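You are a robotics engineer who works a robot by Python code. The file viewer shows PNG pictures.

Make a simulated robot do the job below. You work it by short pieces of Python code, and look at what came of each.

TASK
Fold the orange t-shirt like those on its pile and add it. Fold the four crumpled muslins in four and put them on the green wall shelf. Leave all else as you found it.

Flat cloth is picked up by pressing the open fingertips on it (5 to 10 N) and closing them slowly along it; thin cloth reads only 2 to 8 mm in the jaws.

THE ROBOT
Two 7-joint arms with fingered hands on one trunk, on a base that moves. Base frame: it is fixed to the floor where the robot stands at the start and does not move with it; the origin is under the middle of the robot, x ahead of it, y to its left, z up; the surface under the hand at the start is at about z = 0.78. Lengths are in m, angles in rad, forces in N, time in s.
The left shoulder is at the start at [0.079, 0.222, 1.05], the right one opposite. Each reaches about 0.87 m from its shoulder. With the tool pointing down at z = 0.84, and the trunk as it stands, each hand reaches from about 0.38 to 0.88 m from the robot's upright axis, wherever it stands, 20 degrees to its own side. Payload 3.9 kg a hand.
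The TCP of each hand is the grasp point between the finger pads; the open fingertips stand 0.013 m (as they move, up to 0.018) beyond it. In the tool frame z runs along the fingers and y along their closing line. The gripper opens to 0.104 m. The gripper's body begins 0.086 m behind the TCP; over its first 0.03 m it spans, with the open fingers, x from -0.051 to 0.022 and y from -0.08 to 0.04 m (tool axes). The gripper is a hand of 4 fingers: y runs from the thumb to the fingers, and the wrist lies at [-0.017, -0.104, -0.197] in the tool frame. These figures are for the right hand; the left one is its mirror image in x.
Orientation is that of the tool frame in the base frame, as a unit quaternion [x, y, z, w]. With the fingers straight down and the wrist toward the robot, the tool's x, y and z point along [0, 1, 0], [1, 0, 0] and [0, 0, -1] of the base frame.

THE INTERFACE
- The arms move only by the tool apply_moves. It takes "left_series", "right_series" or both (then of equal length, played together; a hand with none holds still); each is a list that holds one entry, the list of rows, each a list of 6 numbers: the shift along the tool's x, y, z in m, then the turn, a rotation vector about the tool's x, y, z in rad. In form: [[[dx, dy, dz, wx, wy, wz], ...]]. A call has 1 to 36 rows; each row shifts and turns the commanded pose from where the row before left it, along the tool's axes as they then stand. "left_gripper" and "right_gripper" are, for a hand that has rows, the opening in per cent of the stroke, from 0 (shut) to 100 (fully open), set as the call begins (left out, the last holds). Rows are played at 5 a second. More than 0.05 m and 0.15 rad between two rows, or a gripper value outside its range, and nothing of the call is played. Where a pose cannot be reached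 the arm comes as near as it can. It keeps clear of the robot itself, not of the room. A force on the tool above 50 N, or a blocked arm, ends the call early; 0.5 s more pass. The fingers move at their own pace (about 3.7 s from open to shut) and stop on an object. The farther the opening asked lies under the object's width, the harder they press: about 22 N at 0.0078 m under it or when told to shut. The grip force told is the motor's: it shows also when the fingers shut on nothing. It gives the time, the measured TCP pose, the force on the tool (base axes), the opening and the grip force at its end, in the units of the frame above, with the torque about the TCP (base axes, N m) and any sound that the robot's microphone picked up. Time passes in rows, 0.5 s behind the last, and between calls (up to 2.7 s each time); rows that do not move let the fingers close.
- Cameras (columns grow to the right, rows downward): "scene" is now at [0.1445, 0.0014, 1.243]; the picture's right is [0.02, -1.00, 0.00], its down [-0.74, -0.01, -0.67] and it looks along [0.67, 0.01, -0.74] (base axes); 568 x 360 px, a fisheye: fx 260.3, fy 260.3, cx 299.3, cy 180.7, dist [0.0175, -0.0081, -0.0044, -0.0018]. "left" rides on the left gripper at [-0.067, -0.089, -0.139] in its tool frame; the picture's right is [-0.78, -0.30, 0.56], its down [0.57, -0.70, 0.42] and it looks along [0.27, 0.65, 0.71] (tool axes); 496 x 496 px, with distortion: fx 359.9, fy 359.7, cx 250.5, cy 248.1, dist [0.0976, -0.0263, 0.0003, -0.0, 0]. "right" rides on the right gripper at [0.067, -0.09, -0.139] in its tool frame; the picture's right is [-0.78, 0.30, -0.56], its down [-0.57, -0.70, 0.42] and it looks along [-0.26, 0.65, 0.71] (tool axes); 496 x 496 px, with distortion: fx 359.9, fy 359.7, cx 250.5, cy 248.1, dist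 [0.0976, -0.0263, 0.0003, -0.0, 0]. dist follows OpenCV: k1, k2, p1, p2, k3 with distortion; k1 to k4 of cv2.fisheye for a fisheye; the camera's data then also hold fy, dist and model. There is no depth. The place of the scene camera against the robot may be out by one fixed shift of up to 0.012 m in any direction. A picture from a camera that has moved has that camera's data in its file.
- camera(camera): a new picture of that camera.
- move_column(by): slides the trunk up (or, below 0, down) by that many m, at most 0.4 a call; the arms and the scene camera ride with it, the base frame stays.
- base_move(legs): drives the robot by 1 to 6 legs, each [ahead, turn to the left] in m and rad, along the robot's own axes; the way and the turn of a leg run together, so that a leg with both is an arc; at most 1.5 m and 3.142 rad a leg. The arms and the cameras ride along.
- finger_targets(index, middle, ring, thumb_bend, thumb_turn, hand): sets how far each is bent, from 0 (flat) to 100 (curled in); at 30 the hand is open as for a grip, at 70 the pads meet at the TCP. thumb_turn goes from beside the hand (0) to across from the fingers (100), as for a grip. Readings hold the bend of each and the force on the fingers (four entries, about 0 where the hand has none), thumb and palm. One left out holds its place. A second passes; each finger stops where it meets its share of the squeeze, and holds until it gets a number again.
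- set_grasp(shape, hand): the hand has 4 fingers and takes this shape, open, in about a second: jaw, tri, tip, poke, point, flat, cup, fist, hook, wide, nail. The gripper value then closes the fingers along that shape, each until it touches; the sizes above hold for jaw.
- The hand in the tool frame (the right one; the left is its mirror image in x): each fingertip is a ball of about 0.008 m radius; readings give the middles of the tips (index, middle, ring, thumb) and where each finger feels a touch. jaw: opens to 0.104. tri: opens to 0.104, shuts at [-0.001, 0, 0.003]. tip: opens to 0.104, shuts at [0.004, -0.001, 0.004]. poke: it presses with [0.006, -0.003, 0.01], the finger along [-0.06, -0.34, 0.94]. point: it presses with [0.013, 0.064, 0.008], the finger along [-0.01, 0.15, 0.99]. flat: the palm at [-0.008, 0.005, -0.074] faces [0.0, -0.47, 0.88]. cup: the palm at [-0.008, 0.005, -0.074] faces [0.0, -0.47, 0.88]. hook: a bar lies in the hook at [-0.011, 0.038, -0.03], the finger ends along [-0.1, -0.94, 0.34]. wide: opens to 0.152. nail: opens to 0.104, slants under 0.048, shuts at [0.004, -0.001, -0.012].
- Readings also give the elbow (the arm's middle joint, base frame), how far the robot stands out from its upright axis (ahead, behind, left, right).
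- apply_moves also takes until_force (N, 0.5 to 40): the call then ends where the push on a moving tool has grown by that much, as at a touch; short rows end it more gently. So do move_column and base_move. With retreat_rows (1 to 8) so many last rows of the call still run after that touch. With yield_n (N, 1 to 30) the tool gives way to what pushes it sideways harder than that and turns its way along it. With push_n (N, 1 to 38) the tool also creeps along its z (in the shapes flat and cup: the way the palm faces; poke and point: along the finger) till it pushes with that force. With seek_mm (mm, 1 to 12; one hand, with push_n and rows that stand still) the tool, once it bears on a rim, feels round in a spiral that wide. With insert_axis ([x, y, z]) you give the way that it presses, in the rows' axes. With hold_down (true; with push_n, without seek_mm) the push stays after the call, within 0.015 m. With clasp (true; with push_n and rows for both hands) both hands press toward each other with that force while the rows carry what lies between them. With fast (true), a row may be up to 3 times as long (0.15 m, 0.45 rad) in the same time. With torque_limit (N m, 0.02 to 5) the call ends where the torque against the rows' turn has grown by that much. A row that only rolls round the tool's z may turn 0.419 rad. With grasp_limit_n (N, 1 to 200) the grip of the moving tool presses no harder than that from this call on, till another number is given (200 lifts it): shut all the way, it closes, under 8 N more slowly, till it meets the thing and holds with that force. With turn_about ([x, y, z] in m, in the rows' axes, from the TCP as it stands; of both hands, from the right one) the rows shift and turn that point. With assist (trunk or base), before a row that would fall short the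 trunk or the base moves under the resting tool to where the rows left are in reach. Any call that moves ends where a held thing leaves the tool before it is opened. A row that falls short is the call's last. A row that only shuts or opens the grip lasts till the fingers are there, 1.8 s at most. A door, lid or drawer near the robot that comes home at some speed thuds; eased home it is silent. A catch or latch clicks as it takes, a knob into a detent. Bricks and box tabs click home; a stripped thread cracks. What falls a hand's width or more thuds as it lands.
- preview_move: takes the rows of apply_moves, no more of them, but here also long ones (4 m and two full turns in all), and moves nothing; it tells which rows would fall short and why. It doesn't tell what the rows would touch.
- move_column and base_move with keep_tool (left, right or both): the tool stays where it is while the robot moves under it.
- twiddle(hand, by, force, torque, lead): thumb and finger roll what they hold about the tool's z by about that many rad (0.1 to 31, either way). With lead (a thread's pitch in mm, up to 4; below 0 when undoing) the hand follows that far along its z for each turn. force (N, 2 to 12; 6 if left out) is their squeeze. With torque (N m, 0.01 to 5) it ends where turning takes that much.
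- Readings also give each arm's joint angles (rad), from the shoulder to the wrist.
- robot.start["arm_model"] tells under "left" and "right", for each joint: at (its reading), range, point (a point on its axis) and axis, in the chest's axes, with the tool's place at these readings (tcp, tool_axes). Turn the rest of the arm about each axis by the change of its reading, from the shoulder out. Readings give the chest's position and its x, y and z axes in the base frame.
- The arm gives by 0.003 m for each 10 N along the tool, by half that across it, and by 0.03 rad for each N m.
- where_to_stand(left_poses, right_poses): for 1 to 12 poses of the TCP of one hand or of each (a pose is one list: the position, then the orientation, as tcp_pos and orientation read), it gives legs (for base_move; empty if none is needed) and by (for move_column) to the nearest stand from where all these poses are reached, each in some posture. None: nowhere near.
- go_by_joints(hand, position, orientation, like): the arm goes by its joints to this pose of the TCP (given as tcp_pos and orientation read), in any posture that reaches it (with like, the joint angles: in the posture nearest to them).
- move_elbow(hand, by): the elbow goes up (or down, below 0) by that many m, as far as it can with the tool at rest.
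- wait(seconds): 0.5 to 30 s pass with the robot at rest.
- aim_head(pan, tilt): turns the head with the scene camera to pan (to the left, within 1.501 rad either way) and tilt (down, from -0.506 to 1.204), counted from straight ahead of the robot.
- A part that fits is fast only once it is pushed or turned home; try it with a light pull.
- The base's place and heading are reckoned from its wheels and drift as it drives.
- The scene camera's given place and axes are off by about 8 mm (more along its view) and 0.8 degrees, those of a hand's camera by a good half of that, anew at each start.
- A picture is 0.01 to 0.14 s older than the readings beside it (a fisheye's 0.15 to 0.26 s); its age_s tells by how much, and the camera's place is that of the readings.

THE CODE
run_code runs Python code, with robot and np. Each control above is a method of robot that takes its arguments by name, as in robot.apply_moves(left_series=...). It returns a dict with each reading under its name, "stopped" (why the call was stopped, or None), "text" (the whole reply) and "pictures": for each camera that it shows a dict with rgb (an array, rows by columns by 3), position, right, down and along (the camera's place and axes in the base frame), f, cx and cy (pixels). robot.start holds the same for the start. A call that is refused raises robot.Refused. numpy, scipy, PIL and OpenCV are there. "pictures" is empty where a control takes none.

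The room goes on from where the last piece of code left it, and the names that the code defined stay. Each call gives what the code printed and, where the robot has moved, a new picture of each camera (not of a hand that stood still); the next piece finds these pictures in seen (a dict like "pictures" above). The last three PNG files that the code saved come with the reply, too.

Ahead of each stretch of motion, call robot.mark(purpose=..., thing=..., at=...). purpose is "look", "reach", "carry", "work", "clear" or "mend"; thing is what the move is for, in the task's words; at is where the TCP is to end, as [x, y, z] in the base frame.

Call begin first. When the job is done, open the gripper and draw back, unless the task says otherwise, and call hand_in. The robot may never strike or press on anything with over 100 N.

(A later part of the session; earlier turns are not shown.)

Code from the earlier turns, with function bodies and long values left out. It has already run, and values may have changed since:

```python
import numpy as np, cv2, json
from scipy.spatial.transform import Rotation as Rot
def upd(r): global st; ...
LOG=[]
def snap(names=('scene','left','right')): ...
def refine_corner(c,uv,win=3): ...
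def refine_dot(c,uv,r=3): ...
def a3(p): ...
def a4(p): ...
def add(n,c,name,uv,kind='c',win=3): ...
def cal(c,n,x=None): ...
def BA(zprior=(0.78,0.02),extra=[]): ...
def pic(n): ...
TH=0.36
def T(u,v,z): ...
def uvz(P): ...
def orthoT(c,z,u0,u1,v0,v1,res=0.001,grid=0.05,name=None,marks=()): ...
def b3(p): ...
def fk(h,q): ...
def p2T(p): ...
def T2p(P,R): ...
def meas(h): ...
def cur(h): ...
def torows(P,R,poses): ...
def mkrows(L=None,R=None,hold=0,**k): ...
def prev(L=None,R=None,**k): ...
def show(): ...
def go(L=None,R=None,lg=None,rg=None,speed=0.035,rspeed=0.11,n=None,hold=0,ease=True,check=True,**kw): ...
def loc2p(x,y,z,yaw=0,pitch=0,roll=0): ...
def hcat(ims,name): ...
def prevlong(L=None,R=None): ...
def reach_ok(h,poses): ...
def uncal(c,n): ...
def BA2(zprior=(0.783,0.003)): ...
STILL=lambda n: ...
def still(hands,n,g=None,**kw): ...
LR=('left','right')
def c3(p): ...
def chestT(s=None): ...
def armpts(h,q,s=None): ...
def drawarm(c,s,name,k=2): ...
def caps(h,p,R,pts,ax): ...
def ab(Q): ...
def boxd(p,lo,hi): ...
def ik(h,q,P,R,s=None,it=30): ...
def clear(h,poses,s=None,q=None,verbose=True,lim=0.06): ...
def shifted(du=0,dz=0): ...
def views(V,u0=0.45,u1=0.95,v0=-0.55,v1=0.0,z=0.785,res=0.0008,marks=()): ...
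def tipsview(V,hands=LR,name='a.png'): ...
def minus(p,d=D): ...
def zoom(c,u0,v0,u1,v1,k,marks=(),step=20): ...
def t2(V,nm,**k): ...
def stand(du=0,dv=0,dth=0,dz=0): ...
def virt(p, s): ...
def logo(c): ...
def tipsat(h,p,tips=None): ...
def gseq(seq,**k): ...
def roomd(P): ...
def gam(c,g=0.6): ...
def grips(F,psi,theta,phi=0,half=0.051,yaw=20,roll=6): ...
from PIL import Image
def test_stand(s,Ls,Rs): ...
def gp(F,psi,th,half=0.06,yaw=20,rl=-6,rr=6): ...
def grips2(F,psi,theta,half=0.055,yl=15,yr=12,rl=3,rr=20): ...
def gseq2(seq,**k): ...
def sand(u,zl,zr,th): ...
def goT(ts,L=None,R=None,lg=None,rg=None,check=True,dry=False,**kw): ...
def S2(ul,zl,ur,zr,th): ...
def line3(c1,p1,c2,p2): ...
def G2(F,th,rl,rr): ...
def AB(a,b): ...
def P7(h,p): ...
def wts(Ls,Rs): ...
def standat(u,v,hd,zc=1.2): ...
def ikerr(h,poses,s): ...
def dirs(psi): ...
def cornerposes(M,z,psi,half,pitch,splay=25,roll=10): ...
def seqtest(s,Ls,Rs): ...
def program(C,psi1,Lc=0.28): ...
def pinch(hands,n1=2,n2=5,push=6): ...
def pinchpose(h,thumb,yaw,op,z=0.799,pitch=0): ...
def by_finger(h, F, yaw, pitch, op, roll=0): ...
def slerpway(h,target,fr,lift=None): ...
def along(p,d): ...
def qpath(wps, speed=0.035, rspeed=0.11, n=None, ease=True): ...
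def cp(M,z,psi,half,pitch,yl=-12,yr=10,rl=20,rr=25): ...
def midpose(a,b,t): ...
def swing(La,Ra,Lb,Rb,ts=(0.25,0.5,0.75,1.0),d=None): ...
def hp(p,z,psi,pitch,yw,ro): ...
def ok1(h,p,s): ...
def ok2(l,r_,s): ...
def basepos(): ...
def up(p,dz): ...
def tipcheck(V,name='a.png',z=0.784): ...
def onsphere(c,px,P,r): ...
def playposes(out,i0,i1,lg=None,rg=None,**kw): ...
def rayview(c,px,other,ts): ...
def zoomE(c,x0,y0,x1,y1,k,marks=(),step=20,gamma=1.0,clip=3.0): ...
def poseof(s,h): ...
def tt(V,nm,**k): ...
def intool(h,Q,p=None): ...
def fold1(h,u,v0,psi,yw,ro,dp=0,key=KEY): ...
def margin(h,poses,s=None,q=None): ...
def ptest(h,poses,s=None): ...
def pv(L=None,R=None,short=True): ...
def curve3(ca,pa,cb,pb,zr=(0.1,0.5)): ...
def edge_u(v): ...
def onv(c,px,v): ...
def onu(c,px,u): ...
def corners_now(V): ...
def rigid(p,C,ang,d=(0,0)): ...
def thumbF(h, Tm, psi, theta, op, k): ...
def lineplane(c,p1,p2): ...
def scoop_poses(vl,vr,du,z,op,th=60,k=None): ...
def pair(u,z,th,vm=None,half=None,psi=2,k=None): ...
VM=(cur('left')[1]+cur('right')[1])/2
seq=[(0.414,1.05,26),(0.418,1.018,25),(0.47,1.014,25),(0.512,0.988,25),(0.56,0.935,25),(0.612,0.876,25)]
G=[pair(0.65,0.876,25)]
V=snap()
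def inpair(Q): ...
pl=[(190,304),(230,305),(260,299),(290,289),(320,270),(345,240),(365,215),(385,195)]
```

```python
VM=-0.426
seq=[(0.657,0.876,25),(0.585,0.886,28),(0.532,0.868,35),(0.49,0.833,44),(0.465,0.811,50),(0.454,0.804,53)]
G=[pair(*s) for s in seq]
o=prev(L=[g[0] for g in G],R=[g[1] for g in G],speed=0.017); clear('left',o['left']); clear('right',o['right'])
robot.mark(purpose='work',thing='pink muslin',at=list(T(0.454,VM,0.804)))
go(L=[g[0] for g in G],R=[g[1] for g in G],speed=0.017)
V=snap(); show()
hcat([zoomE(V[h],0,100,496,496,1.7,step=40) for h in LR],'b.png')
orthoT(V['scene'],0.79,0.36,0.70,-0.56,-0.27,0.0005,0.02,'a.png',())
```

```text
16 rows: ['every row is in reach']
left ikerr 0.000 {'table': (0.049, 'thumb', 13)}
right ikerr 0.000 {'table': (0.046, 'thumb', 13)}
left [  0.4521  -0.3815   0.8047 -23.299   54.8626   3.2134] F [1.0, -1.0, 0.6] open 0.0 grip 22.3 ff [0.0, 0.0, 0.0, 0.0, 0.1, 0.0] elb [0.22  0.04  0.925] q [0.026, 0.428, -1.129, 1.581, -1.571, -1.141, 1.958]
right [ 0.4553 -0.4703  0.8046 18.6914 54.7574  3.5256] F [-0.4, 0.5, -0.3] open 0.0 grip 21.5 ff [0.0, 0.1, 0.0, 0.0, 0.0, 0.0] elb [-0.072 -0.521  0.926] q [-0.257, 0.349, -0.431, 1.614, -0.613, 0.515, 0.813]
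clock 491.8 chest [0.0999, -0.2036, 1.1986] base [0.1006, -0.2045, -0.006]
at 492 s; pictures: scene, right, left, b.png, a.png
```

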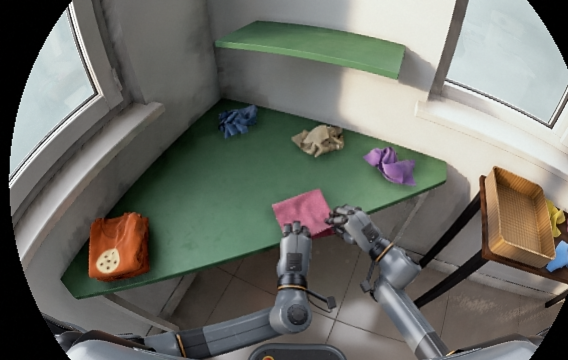

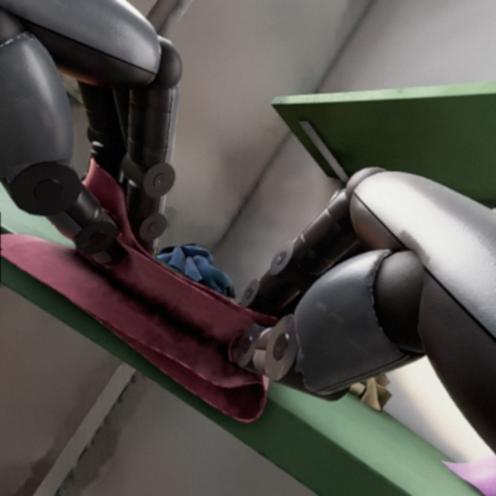

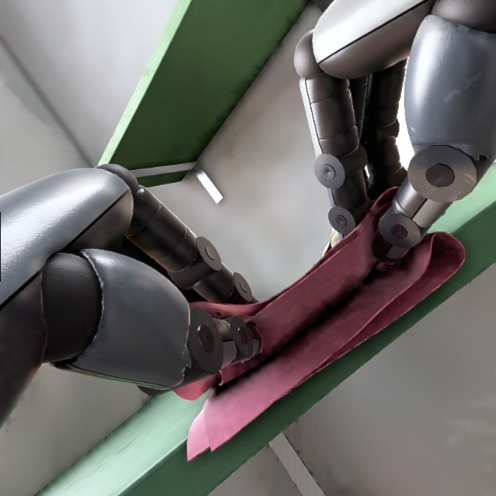

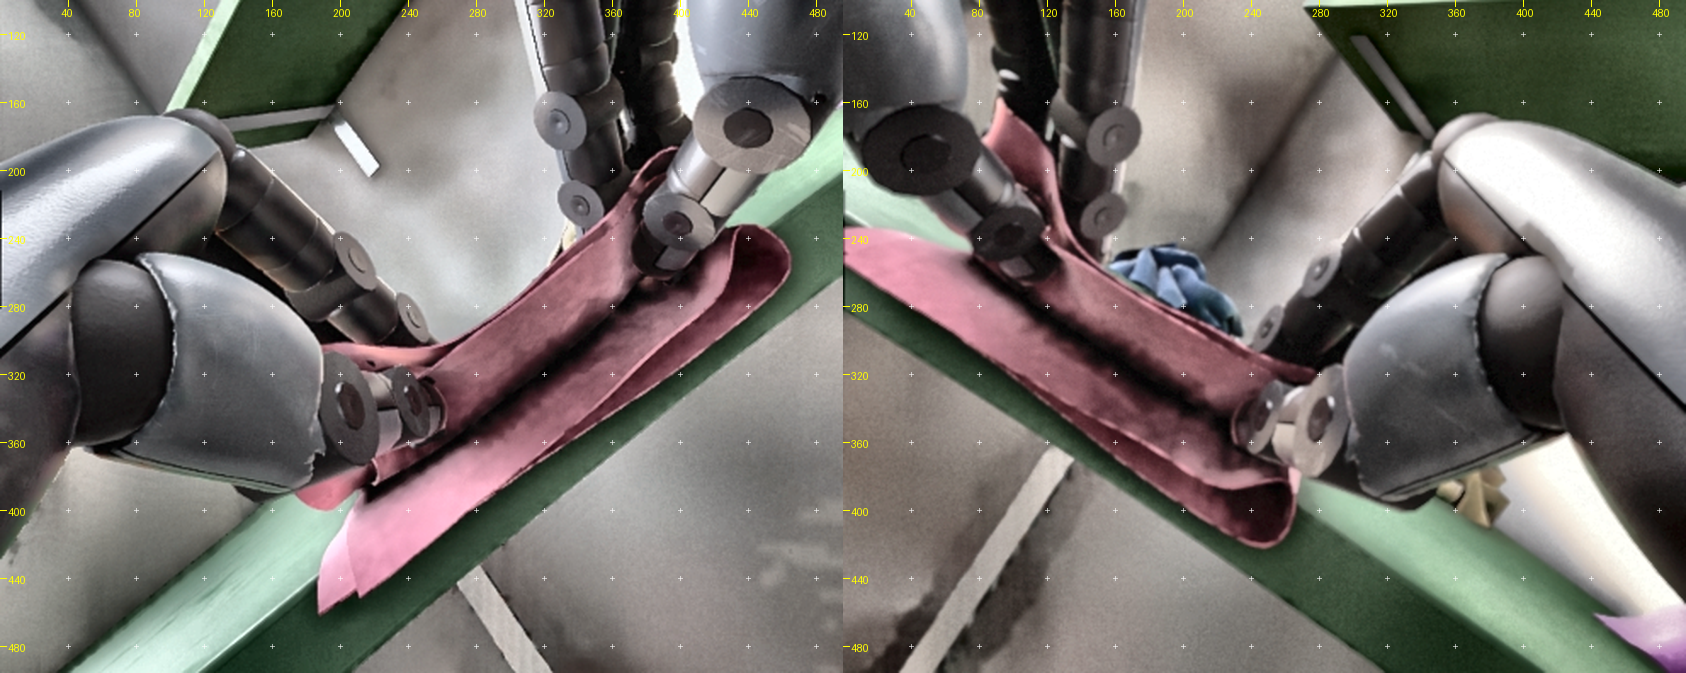

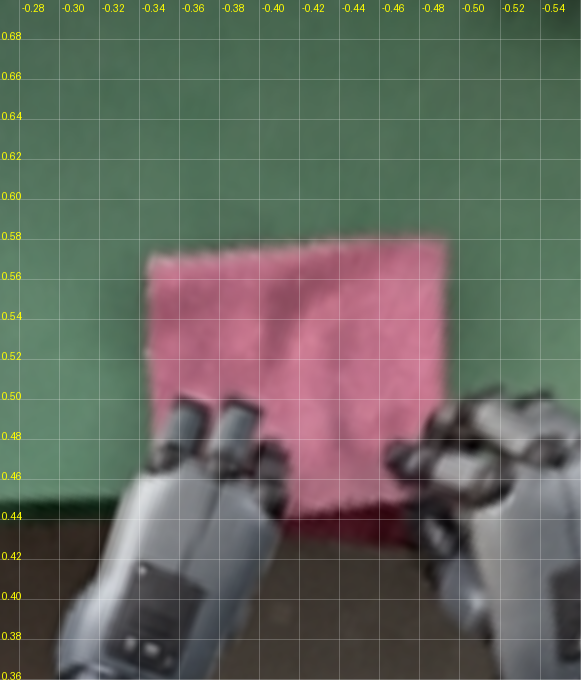

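```python
vl,vr=-0.378,-0.470
G=pair(0.450,0.804,54)
go(L=[G[0]],R=[G[1]],n=2)
S=[scoop_poses(vl,vr,du,z,op,th) for du,z,op,th in((-0.017,0.793,0.009,54),(-0.036,0.792,0.026,56),(-0.056,0.782,0.043,58),(-0.062,0.758,0.057,60),(-0.055,0.742,0.068,60))]
ts=[0.4,1.0,1.6,2.2,2.6]
o=goT(ts,L=[s[0] for s in S],R=[s[1] for s in S],dry=True)
robot.mark(purpose='reach',thing='pink muslin',at=list(T(0.448,VM,0.795)))
goT(ts,L=[s[0] for s in S],R=[s[1] for s in S],lg=66,rg=66)
V=snap(); show()
hcat([zoomE(V[h],0,100,496,496,1.7,step=40) for h in LR],'b.png')
orthoT(V['scene'],0.79,0.36,0.70,-0.56,-0.27,0.0005,0.02,'a.png',())
```

```text
['every row is in reach']
left [  0.4188  -0.3878   0.7799 -28.4807  60.755    9.6899] F [0.6, 0.2, 0.7] open 0.0672 grip 0.0 ff [0.0, 0.1, 0.0, 0.0, 0.0, 0.0] elb [0.211 0.02  0.918] q [0.031, 0.353, -1.201, 1.401, -1.73, -1.274, 2.051]
right [ 0.4233 -0.4626  0.7808 22.1965 61.6773 -0.8668] F [0.2, -0.5, 0.0] open 0.0679 grip 0.0 ff [0.1, 0.1, 0.0, 0.1, 0.0, 0.0] elb [-0.084 -0.487  0.924] q [-0.335, 0.251, -0.387, 1.511, -0.553, 0.745, 0.6]
clock 495.8 chest [0.1001, -0.2036, 1.1986] base [0.1006, -0.2045, -0.006]
at 496 s; pictures: scene, right, left, b.png, a.png
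```

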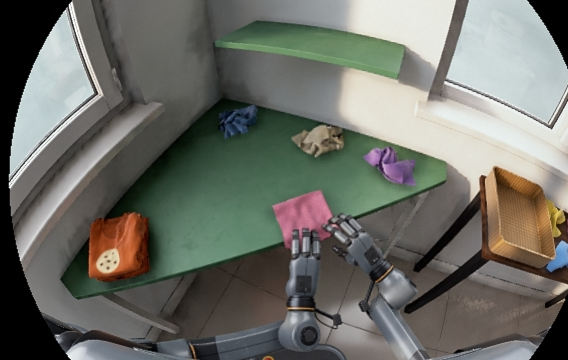

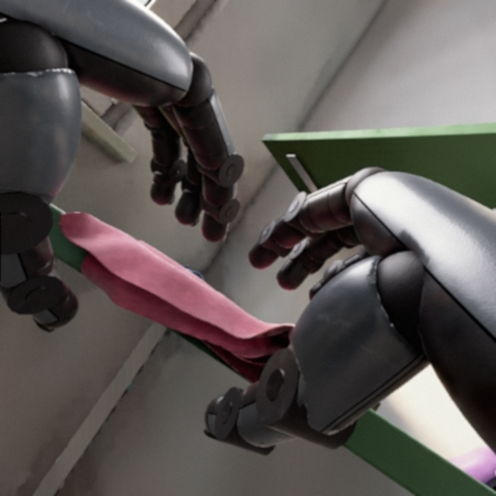

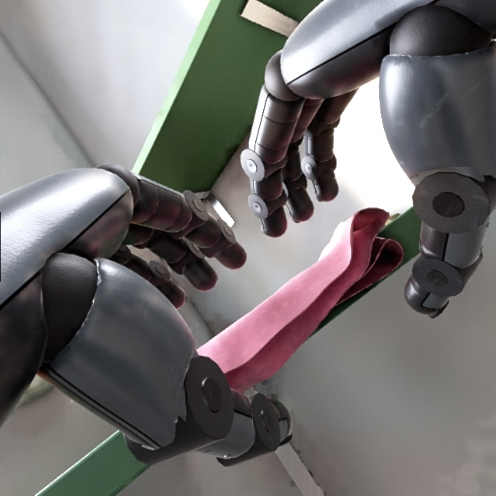

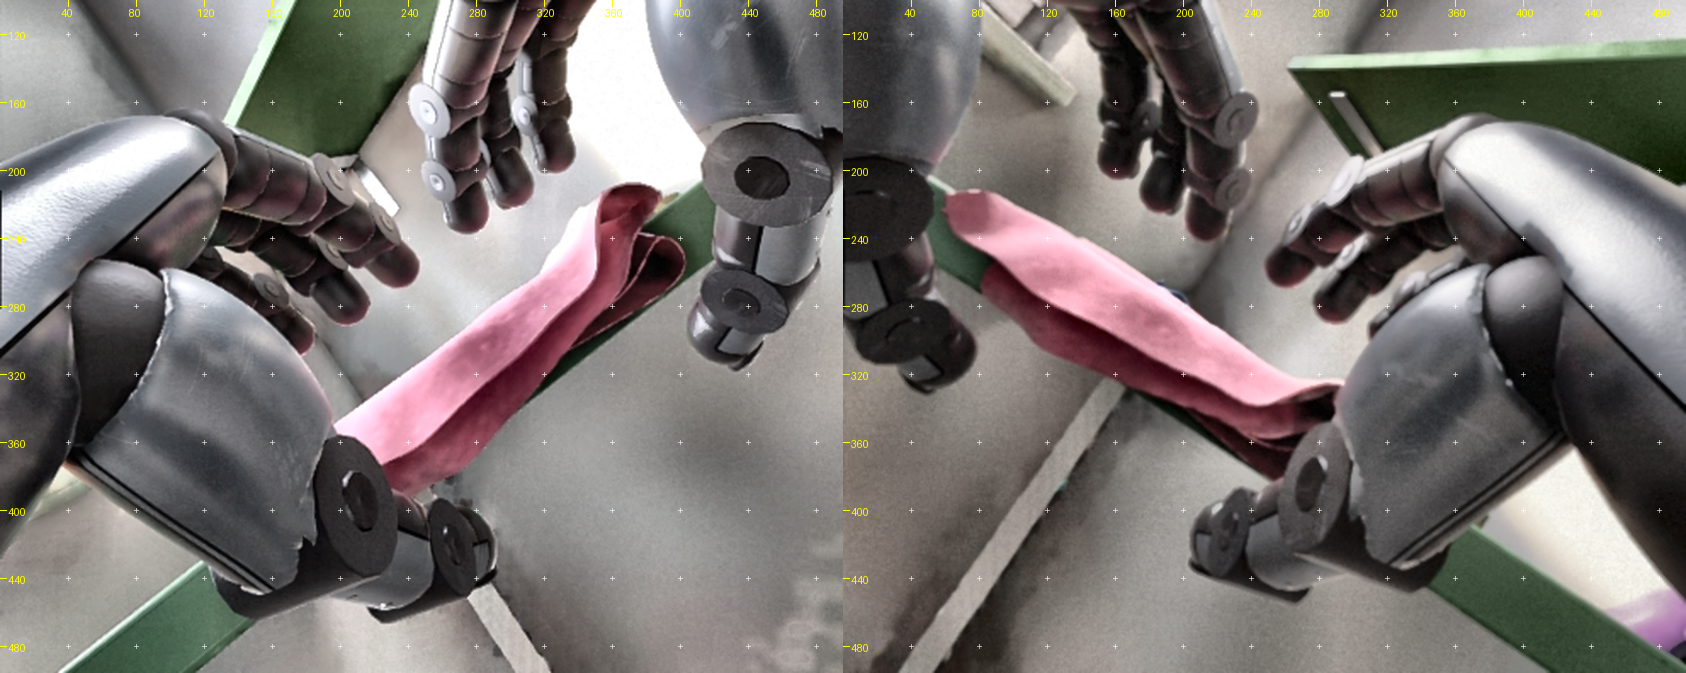

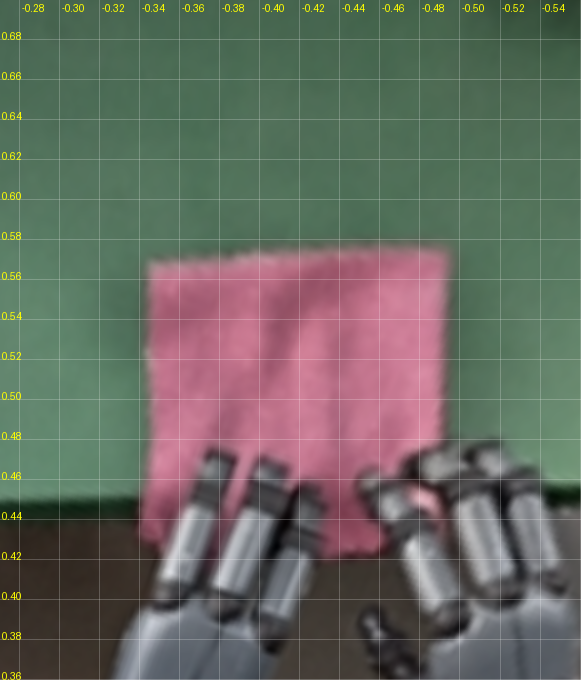

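```python
vl,vr=-0.380,-0.470
S=[scoop_poses(vl,vr,du,z,0.068) for du,z in((-0.03,0.736),(-0.004,0.738),(-0.010,0.749),(-0.0112,0.764))]
goT([0.4,1.0,1.4,1.8],L=[s[0] for s in S],R=[s[1] for s in S])
V=snap(); show()
hcat([zoomE(V['left'],160,160,496,480,2.7,step=20),zoomE(V['right'],0,180,336,496,2.7,step=20)],'b.png')
```

```text
left [  0.4621  -0.389    0.8028 -28.5867  61.1125   9.794 ] F [0.7, 0.1, 0.6] open 0.0673 grip 0.0 ff [0.1, 0.0, 0.1, 0.0, 0.0, 0.0] elb [0.232 0.024 0.923] q [0.082, 0.391, -1.141, 1.456, -1.674, -1.203, 2.025]
right [ 0.4665 -0.4636  0.8019 22.2785 61.6232 -0.9148] F [-0.4, -0.7, -0.1] open 0.0681 grip 0.0 ff [0.0, 0.1, 0.1, 0.0, 0.6, 0.1] elb [-0.054 -0.498  0.917] q [-0.23, 0.246, -0.405, 1.503, -0.552, 0.656, 0.646]
clock 498.1 chest [0.1, -0.2037, 1.1986] base [0.1006, -0.2045, -0.006]
at 498 s; pictures: scene, right, left, b.png
```

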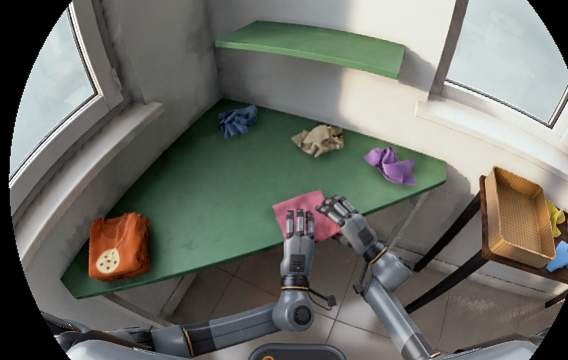

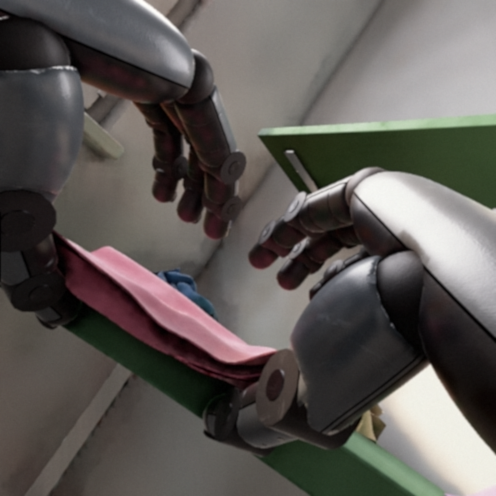

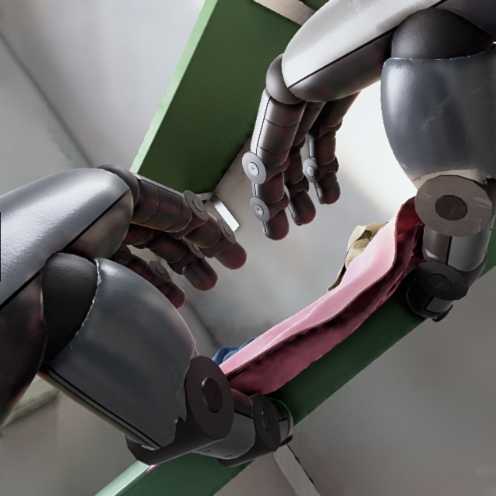

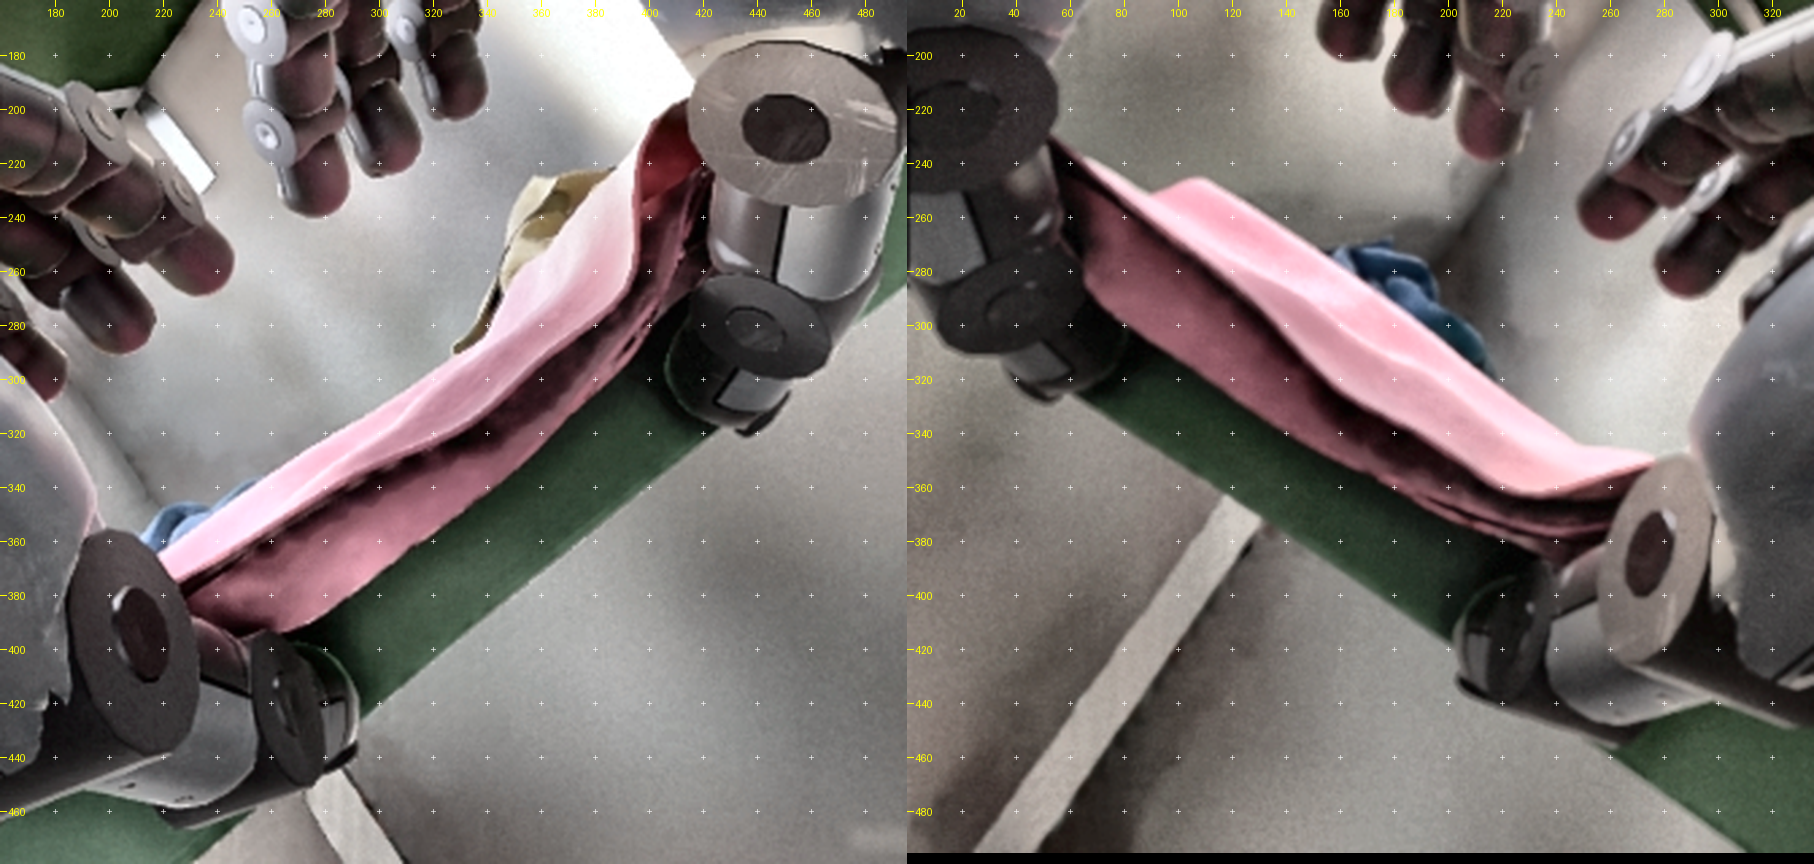

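```python
S=[scoop_poses(vl,vr,du,z,op) for du,z,op in((-0.0128,0.772,0.050),(-0.0128,0.778,0.028),(-0.012,0.783,0.006),(-0.0115,0.784,0.0),(-0.0115,0.784,0.0))]
goT([0.6,1.4,2.2,2.4,2.8],L=[s[0] for s in S],R=[s[1] for s in S],lg=0,rg=0)
V=snap(); show()
hcat([zoomE(V['left'],160,140,496,460,2.7,step=20),zoomE(V['right'],0,120,336,440,2.7,step=20)],'b.png')
```

```text
left [  0.4479  -0.3823   0.7937 -28.5208  61.1899   9.668 ] F [1.8, -1.1, 1.7] open 0.0 grip 22.4 ff [0.1, 0.0, 0.1, 0.1, 0.0, 0.1] elb [0.225 0.027 0.923] q [0.059, 0.396, -1.162, 1.445, -1.698, -1.23, 2.047]
right [ 0.4516 -0.4689  0.7936 22.1929 61.2362 -0.1835] F [-0.6, 0.9, 0.5] open 0.0 grip 10.2 ff [0.0, 0.0, 0.1, 0.1, 0.1, 0.1] elb [-0.063 -0.501  0.92 ] q [-0.257, 0.269, -0.4, 1.501, -0.541, 0.688, 0.648]
clock 501.4 chest [0.0998, -0.2036, 1.1987] base [0.1006, -0.2045, -0.006]
at 502 s; pictures: scene, right, left, b.png
```

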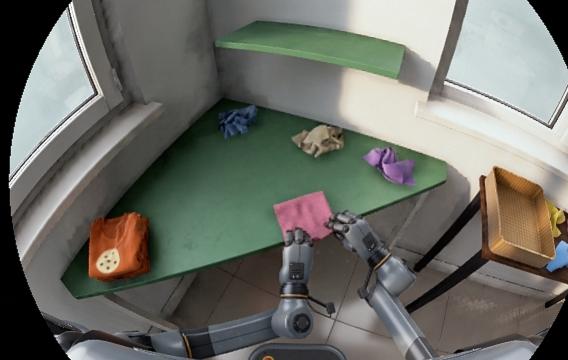

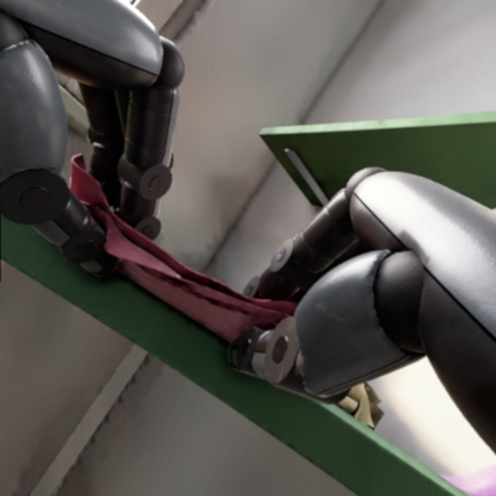

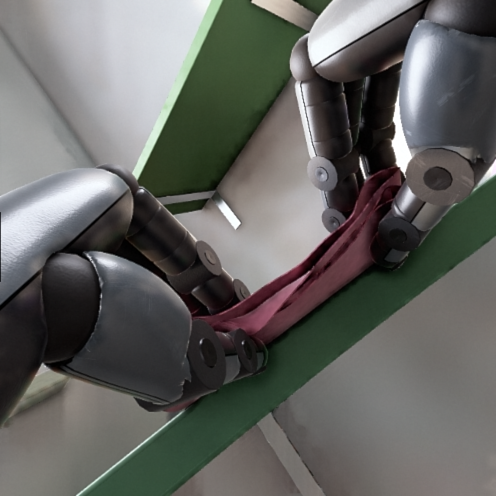

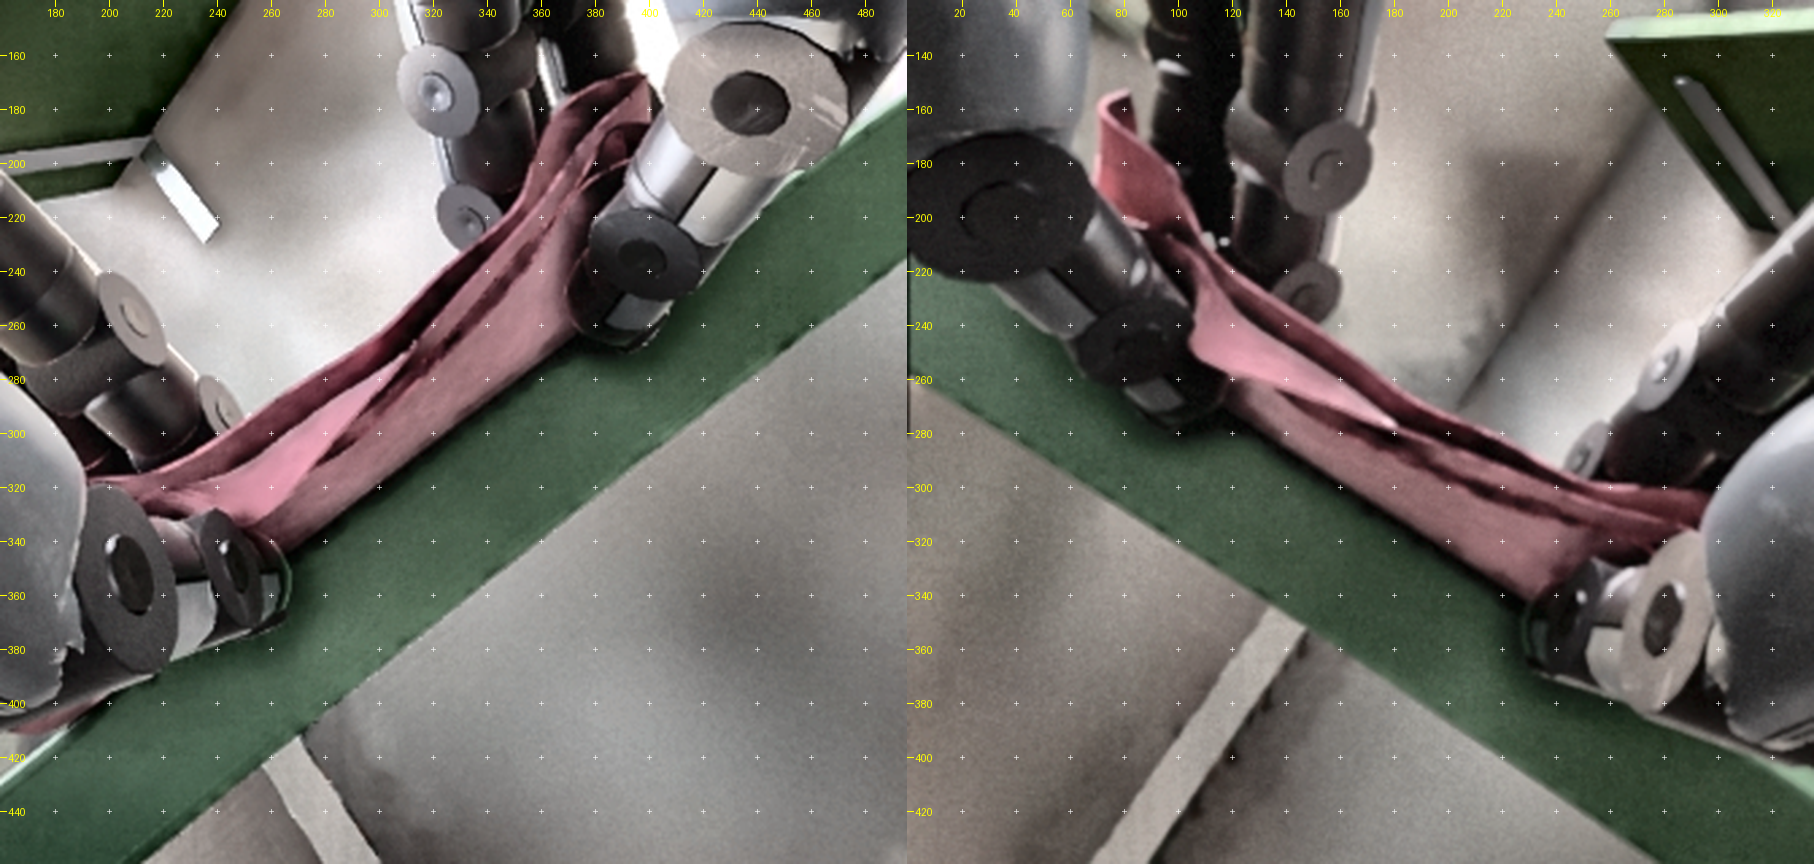

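```python
def spair(a,b,z,th,psi=-45,k=None,half=None):
    u_,v_=AB(a,b); return pair(u_,z,th,vm=v_,psi=psi,k=k,half=half)
HALF=np.linalg.norm(np.array(cur('left')[:3])-cur('right')[:3])/2; print(HALF,basepos())
for dz in(0.1,0.15,0.2):
  s=standat(0.022+0.0934,-0.227-0.036,-21,1.2+dz)
  for b in(0.08,0.26):
    seq=[(0.80,b,1.29,40),(1.015,b,1.29,40),(0.96,b,1.215,44),(0.91,b,1.172,50),(0.85,b,1.175,50)]
    G=[spair(*x) for x in seq]
    print(dz,b,[ok2(*g,s) for g in G])
    for i,h in enumerate(LR): print('   ',h,margin(h,[g[i] for g in G],s,q=[0.5,0.6,-0.8,1.8,-0.3,-0.8,1.3]))
```

```text
0.043351066884218664 [  0.022  -0.227 -20.97 ]
0.1 0.08 ['ok', 'ok', 'ok', 'ok', 'ok']
    left (np.float64(0.0), np.float64(0.3), np.float64(0.005))
    right (np.float64(0.0), np.float64(0.13), np.float64(0.006))
0.1 0.26 ['ok', 'ok', 'ok', 'l0.105p', 'l0.085p']
    left (np.float64(0.0), np.float64(0.41), np.float64(0.005))
    right (np.float64(0.0), np.float64(0.38), np.float64(0.006))
0.15 0.08 ['ok', 'ok', 'ok', 'ok', 'ok']
    left (np.float64(0.0), np.float64(0.32), np.float64(0.005))
    right (np.float64(0.0), np.float64(0.14), np.float64(0.006))
0.15 0.26 ['ok', 'ok', 'ok', 'l0.102p', 'l0.087p']
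    left (np.float64(0.0), np.float64(0.59), np.float64(0.005))
    right (np.float64(0.0), np.float64(0.45), np.float64(0.006))
0.2 0.08 ['ok', 'ok', 'ok', 'l0.017p', 'ok']
    left (np.float64(0.0), np.float64(0.36), np.float64(0.005))
    right (np.float64(0.0), np.float64(0.18), np.float64(0.006))
0.2 0.26 ['ok', 'ok', 'l0.116p', 'l0.099p', 'l0.081p']
    left (np.float64(0.0), np.float64(0.59), np.float64(0.005))
    right (np.float64(0.0), np.float64(0.53), np.float64(0.006))
at 502 s; pictures: scene
```

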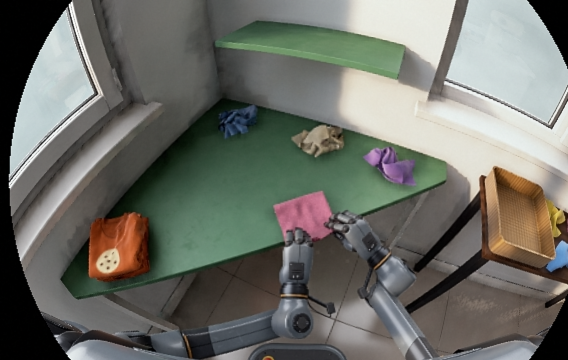

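```python
u_,v_=AB(0.91,0.08)
robot.mark(purpose='carry',thing='pink muslin',at=list(T(u_,v_,1.172)))
upd(robot.move_column(by=0.16))
V=snap(); show()
hcat([zoomE(V[h],0,100,496,496,1.7,step=40) for h in LR],'b.png')
```

```text
left [  0.4482  -0.3821   0.9526 -28.3944  61.2392   9.6017] F [1.3, -1.7, 0.6] open 0.0 grip 22.0 ff [0.0, 0.0, 0.0, 0.0, 0.0, 0.0] elb [0.228 0.027 1.083] q [0.066, 0.4, -1.171, 1.443, -1.689, -1.237, 2.049]
right [ 0.4523 -0.4681  0.9527 22.0051 61.2129 -0.0724] F [-0.7, 1.6, -0.3] open 0.0 grip 21.8 ff [0.0, 0.0, 0.1, 0.1, 0.1, 0.0] elb [-0.063 -0.498  1.079] q [-0.258, 0.255, -0.387, 1.496, -0.567, 0.695, 0.661]
clock 504.0 chest [0.1002, -0.2036, 1.3582] base [0.1006, -0.2045, -0.006]
at 504 s; pictures: scene, right, left, b.png
```

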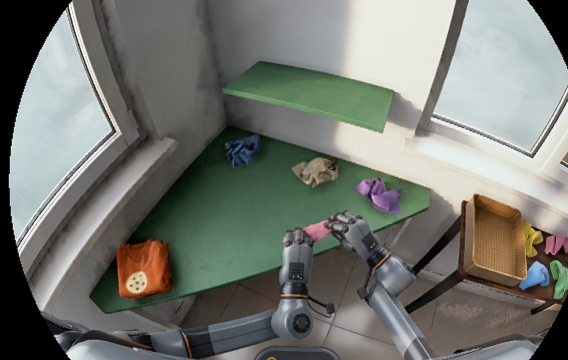

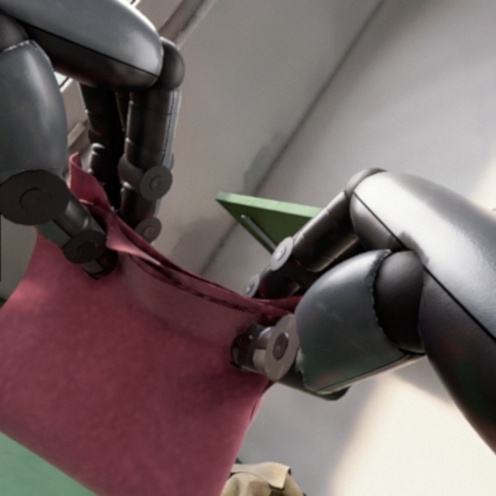

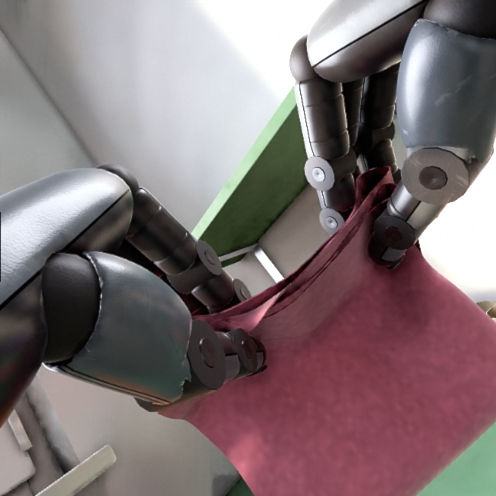

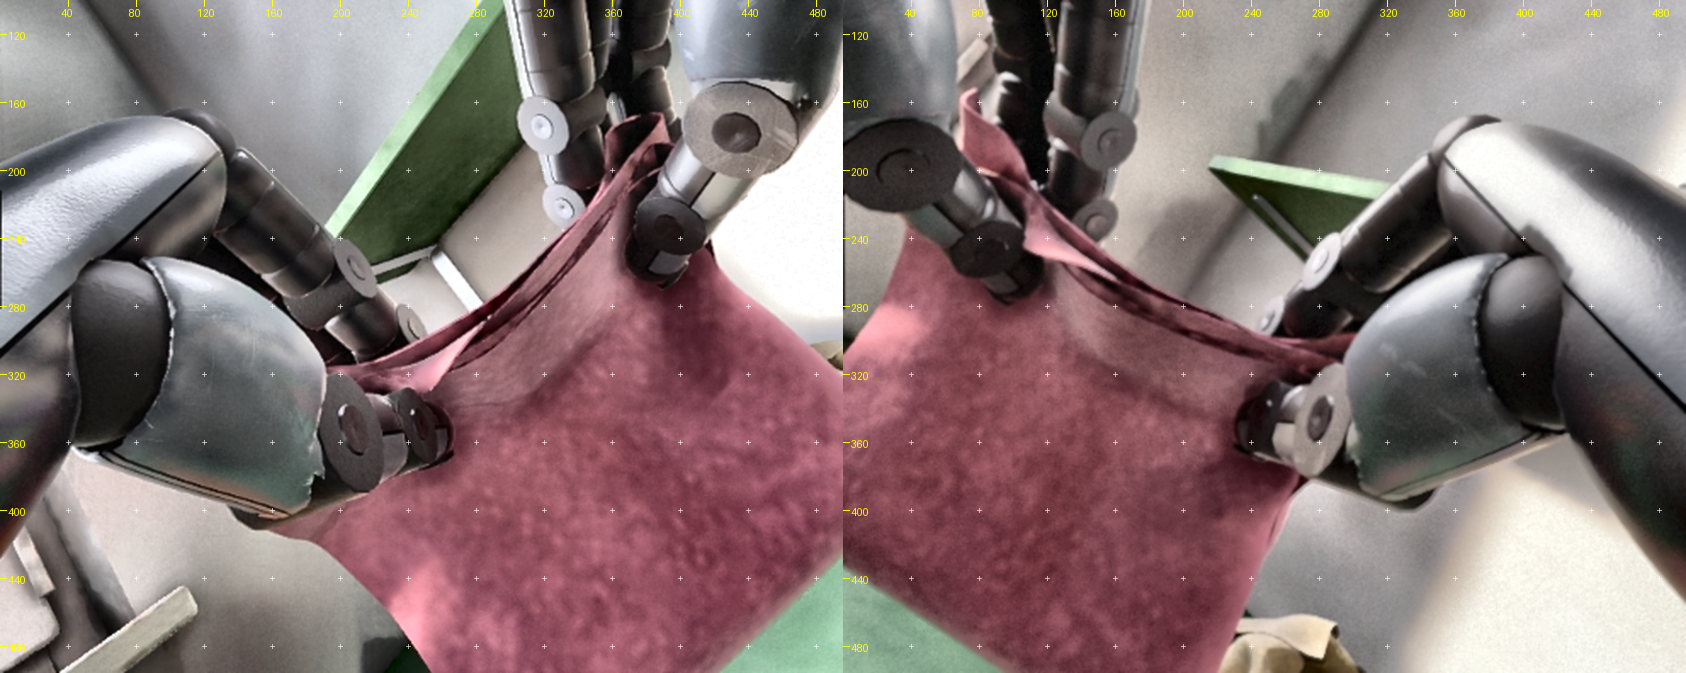

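```python
Pm=(np.array(cur('left')[:3])+cur('right')[:3])/2
for u in(0.46,0.48,0.50,0.52):
    q=onu(V['right'],(50,466),u); print(np.round(q,3),np.round(np.hypot(q[0]-Pm[0],q[2]-Pm[2]),3))
upd(robot.base_move(legs=[[0.10,0.0]]))
show(); print(basepos())
V=snap()
# shelf outline check
mk=[(*AB(a,b),1.148) for a in(0.863,1.067) for b in(-0.065,0.46)]
zoom(V['scene'],200,40,420,160,6,marks=mk).save('a.png')
```

```text
[ 0.46  -0.42   0.851] 0.102
[ 0.48  -0.415  0.841] 0.115
[ 0.5   -0.411  0.832] 0.131
[ 0.52  -0.406  0.822] 0.148
left [  0.5454  -0.4181   0.952  -28.4849  61.0517   9.6339] F [1.5, -1.3, 0.3] open 0.0 grip 22.2 ff [0.0, 0.0, 0.0, 0.0, 0.0, 0.0] elb [ 0.323 -0.008  1.083] q [0.066, 0.4, -1.171, 1.445, -1.688, -1.237, 2.046]
right [ 0.5492 -0.5041  0.9521 22.1637 61.1433 -0.0441] F [-0.6, 1.5, -0.6] open 0.0 grip 22.0 ff [0.0, 0.0, 0.1, 0.1, 0.0, 0.1] elb [ 0.032 -0.533  1.079] q [-0.258, 0.255, -0.387, 1.497, -0.567, 0.695, 0.661]
clock 506.3 chest [0.2045, -0.2037, 1.3583] base [0.202, -0.2012, -0.001]
[  0.118  -0.259 -20.684]
at 506 s; pictures: scene, right, left, a.png
```

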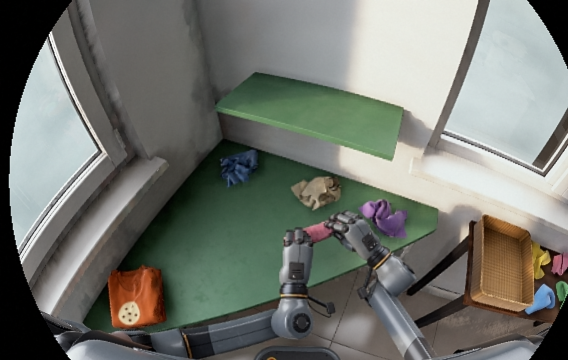

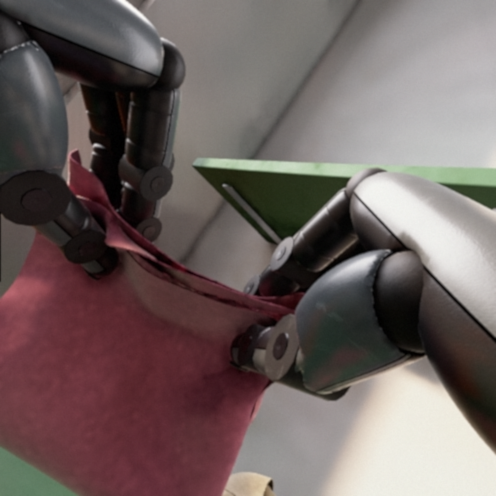

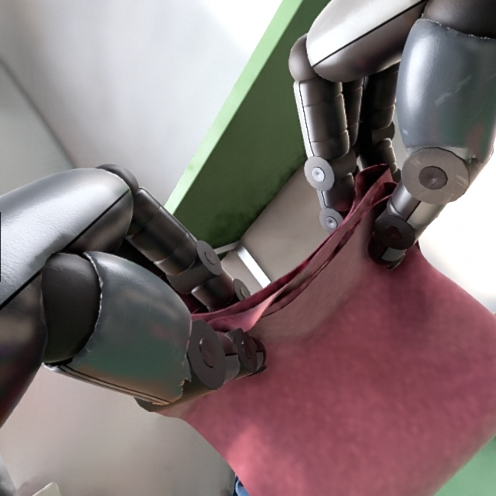

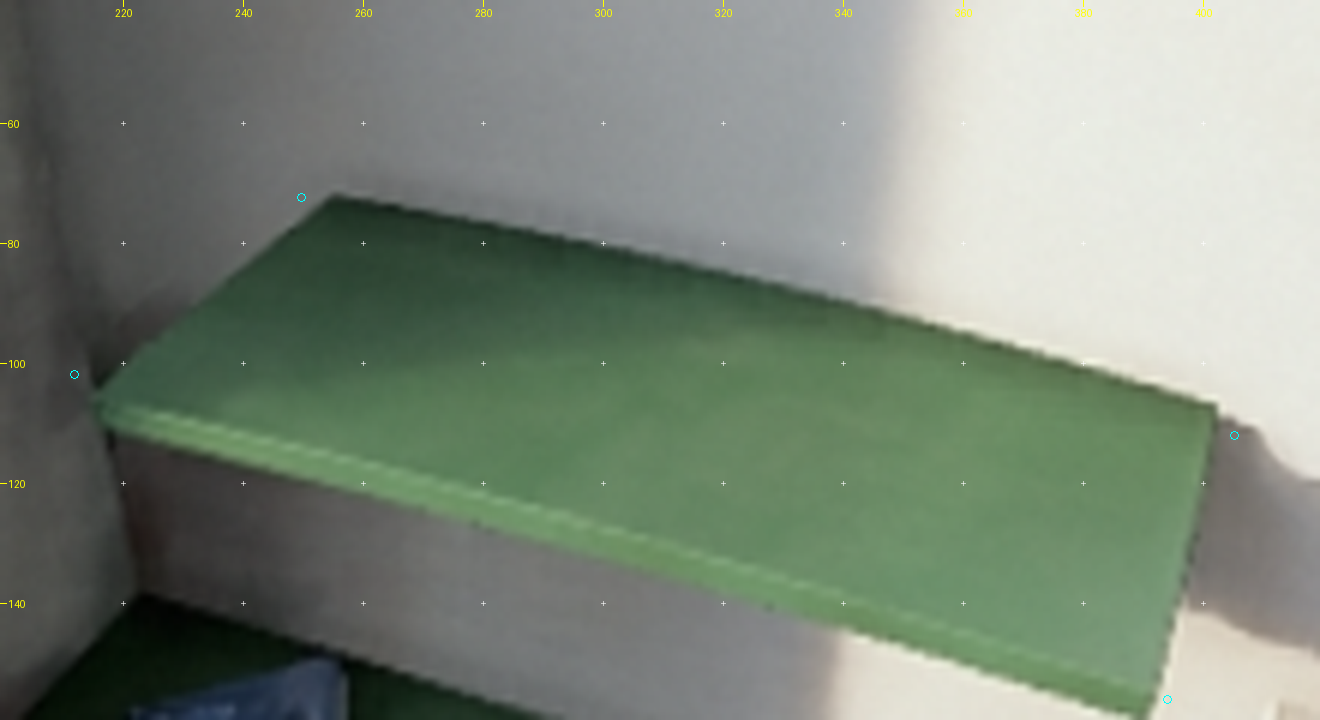

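```python
VA=LOG[-1]; 
# find a low view with the shelf clear
VB=[X_ for X_ in LOG if abs(X_['st']['clock']-501.4)<0.3][-1]; VC=[X_ for X_ in LOG if abs(X_['st']['clock']-504.0)<0.3][-1]
ims=[]
for X_,y0 in((VB,5),(VC,45),(VA,55)):
    ims.append(zoom(X_['scene'],205,y0,415,y0+115,4,step=10))
o=Image.new('RGB',(840,460*3))
for i,im in enumerate(ims): o.paste(im,(0,460*i))
o.save('a.png')
hcat([zoom(VA['right'],170,130,270,230,6,step=10),zoom(VB['right'],240,100,340,200,6,step=10)],'b.png')
```

```text
at 506 s; pictures: a.png, b.png
```

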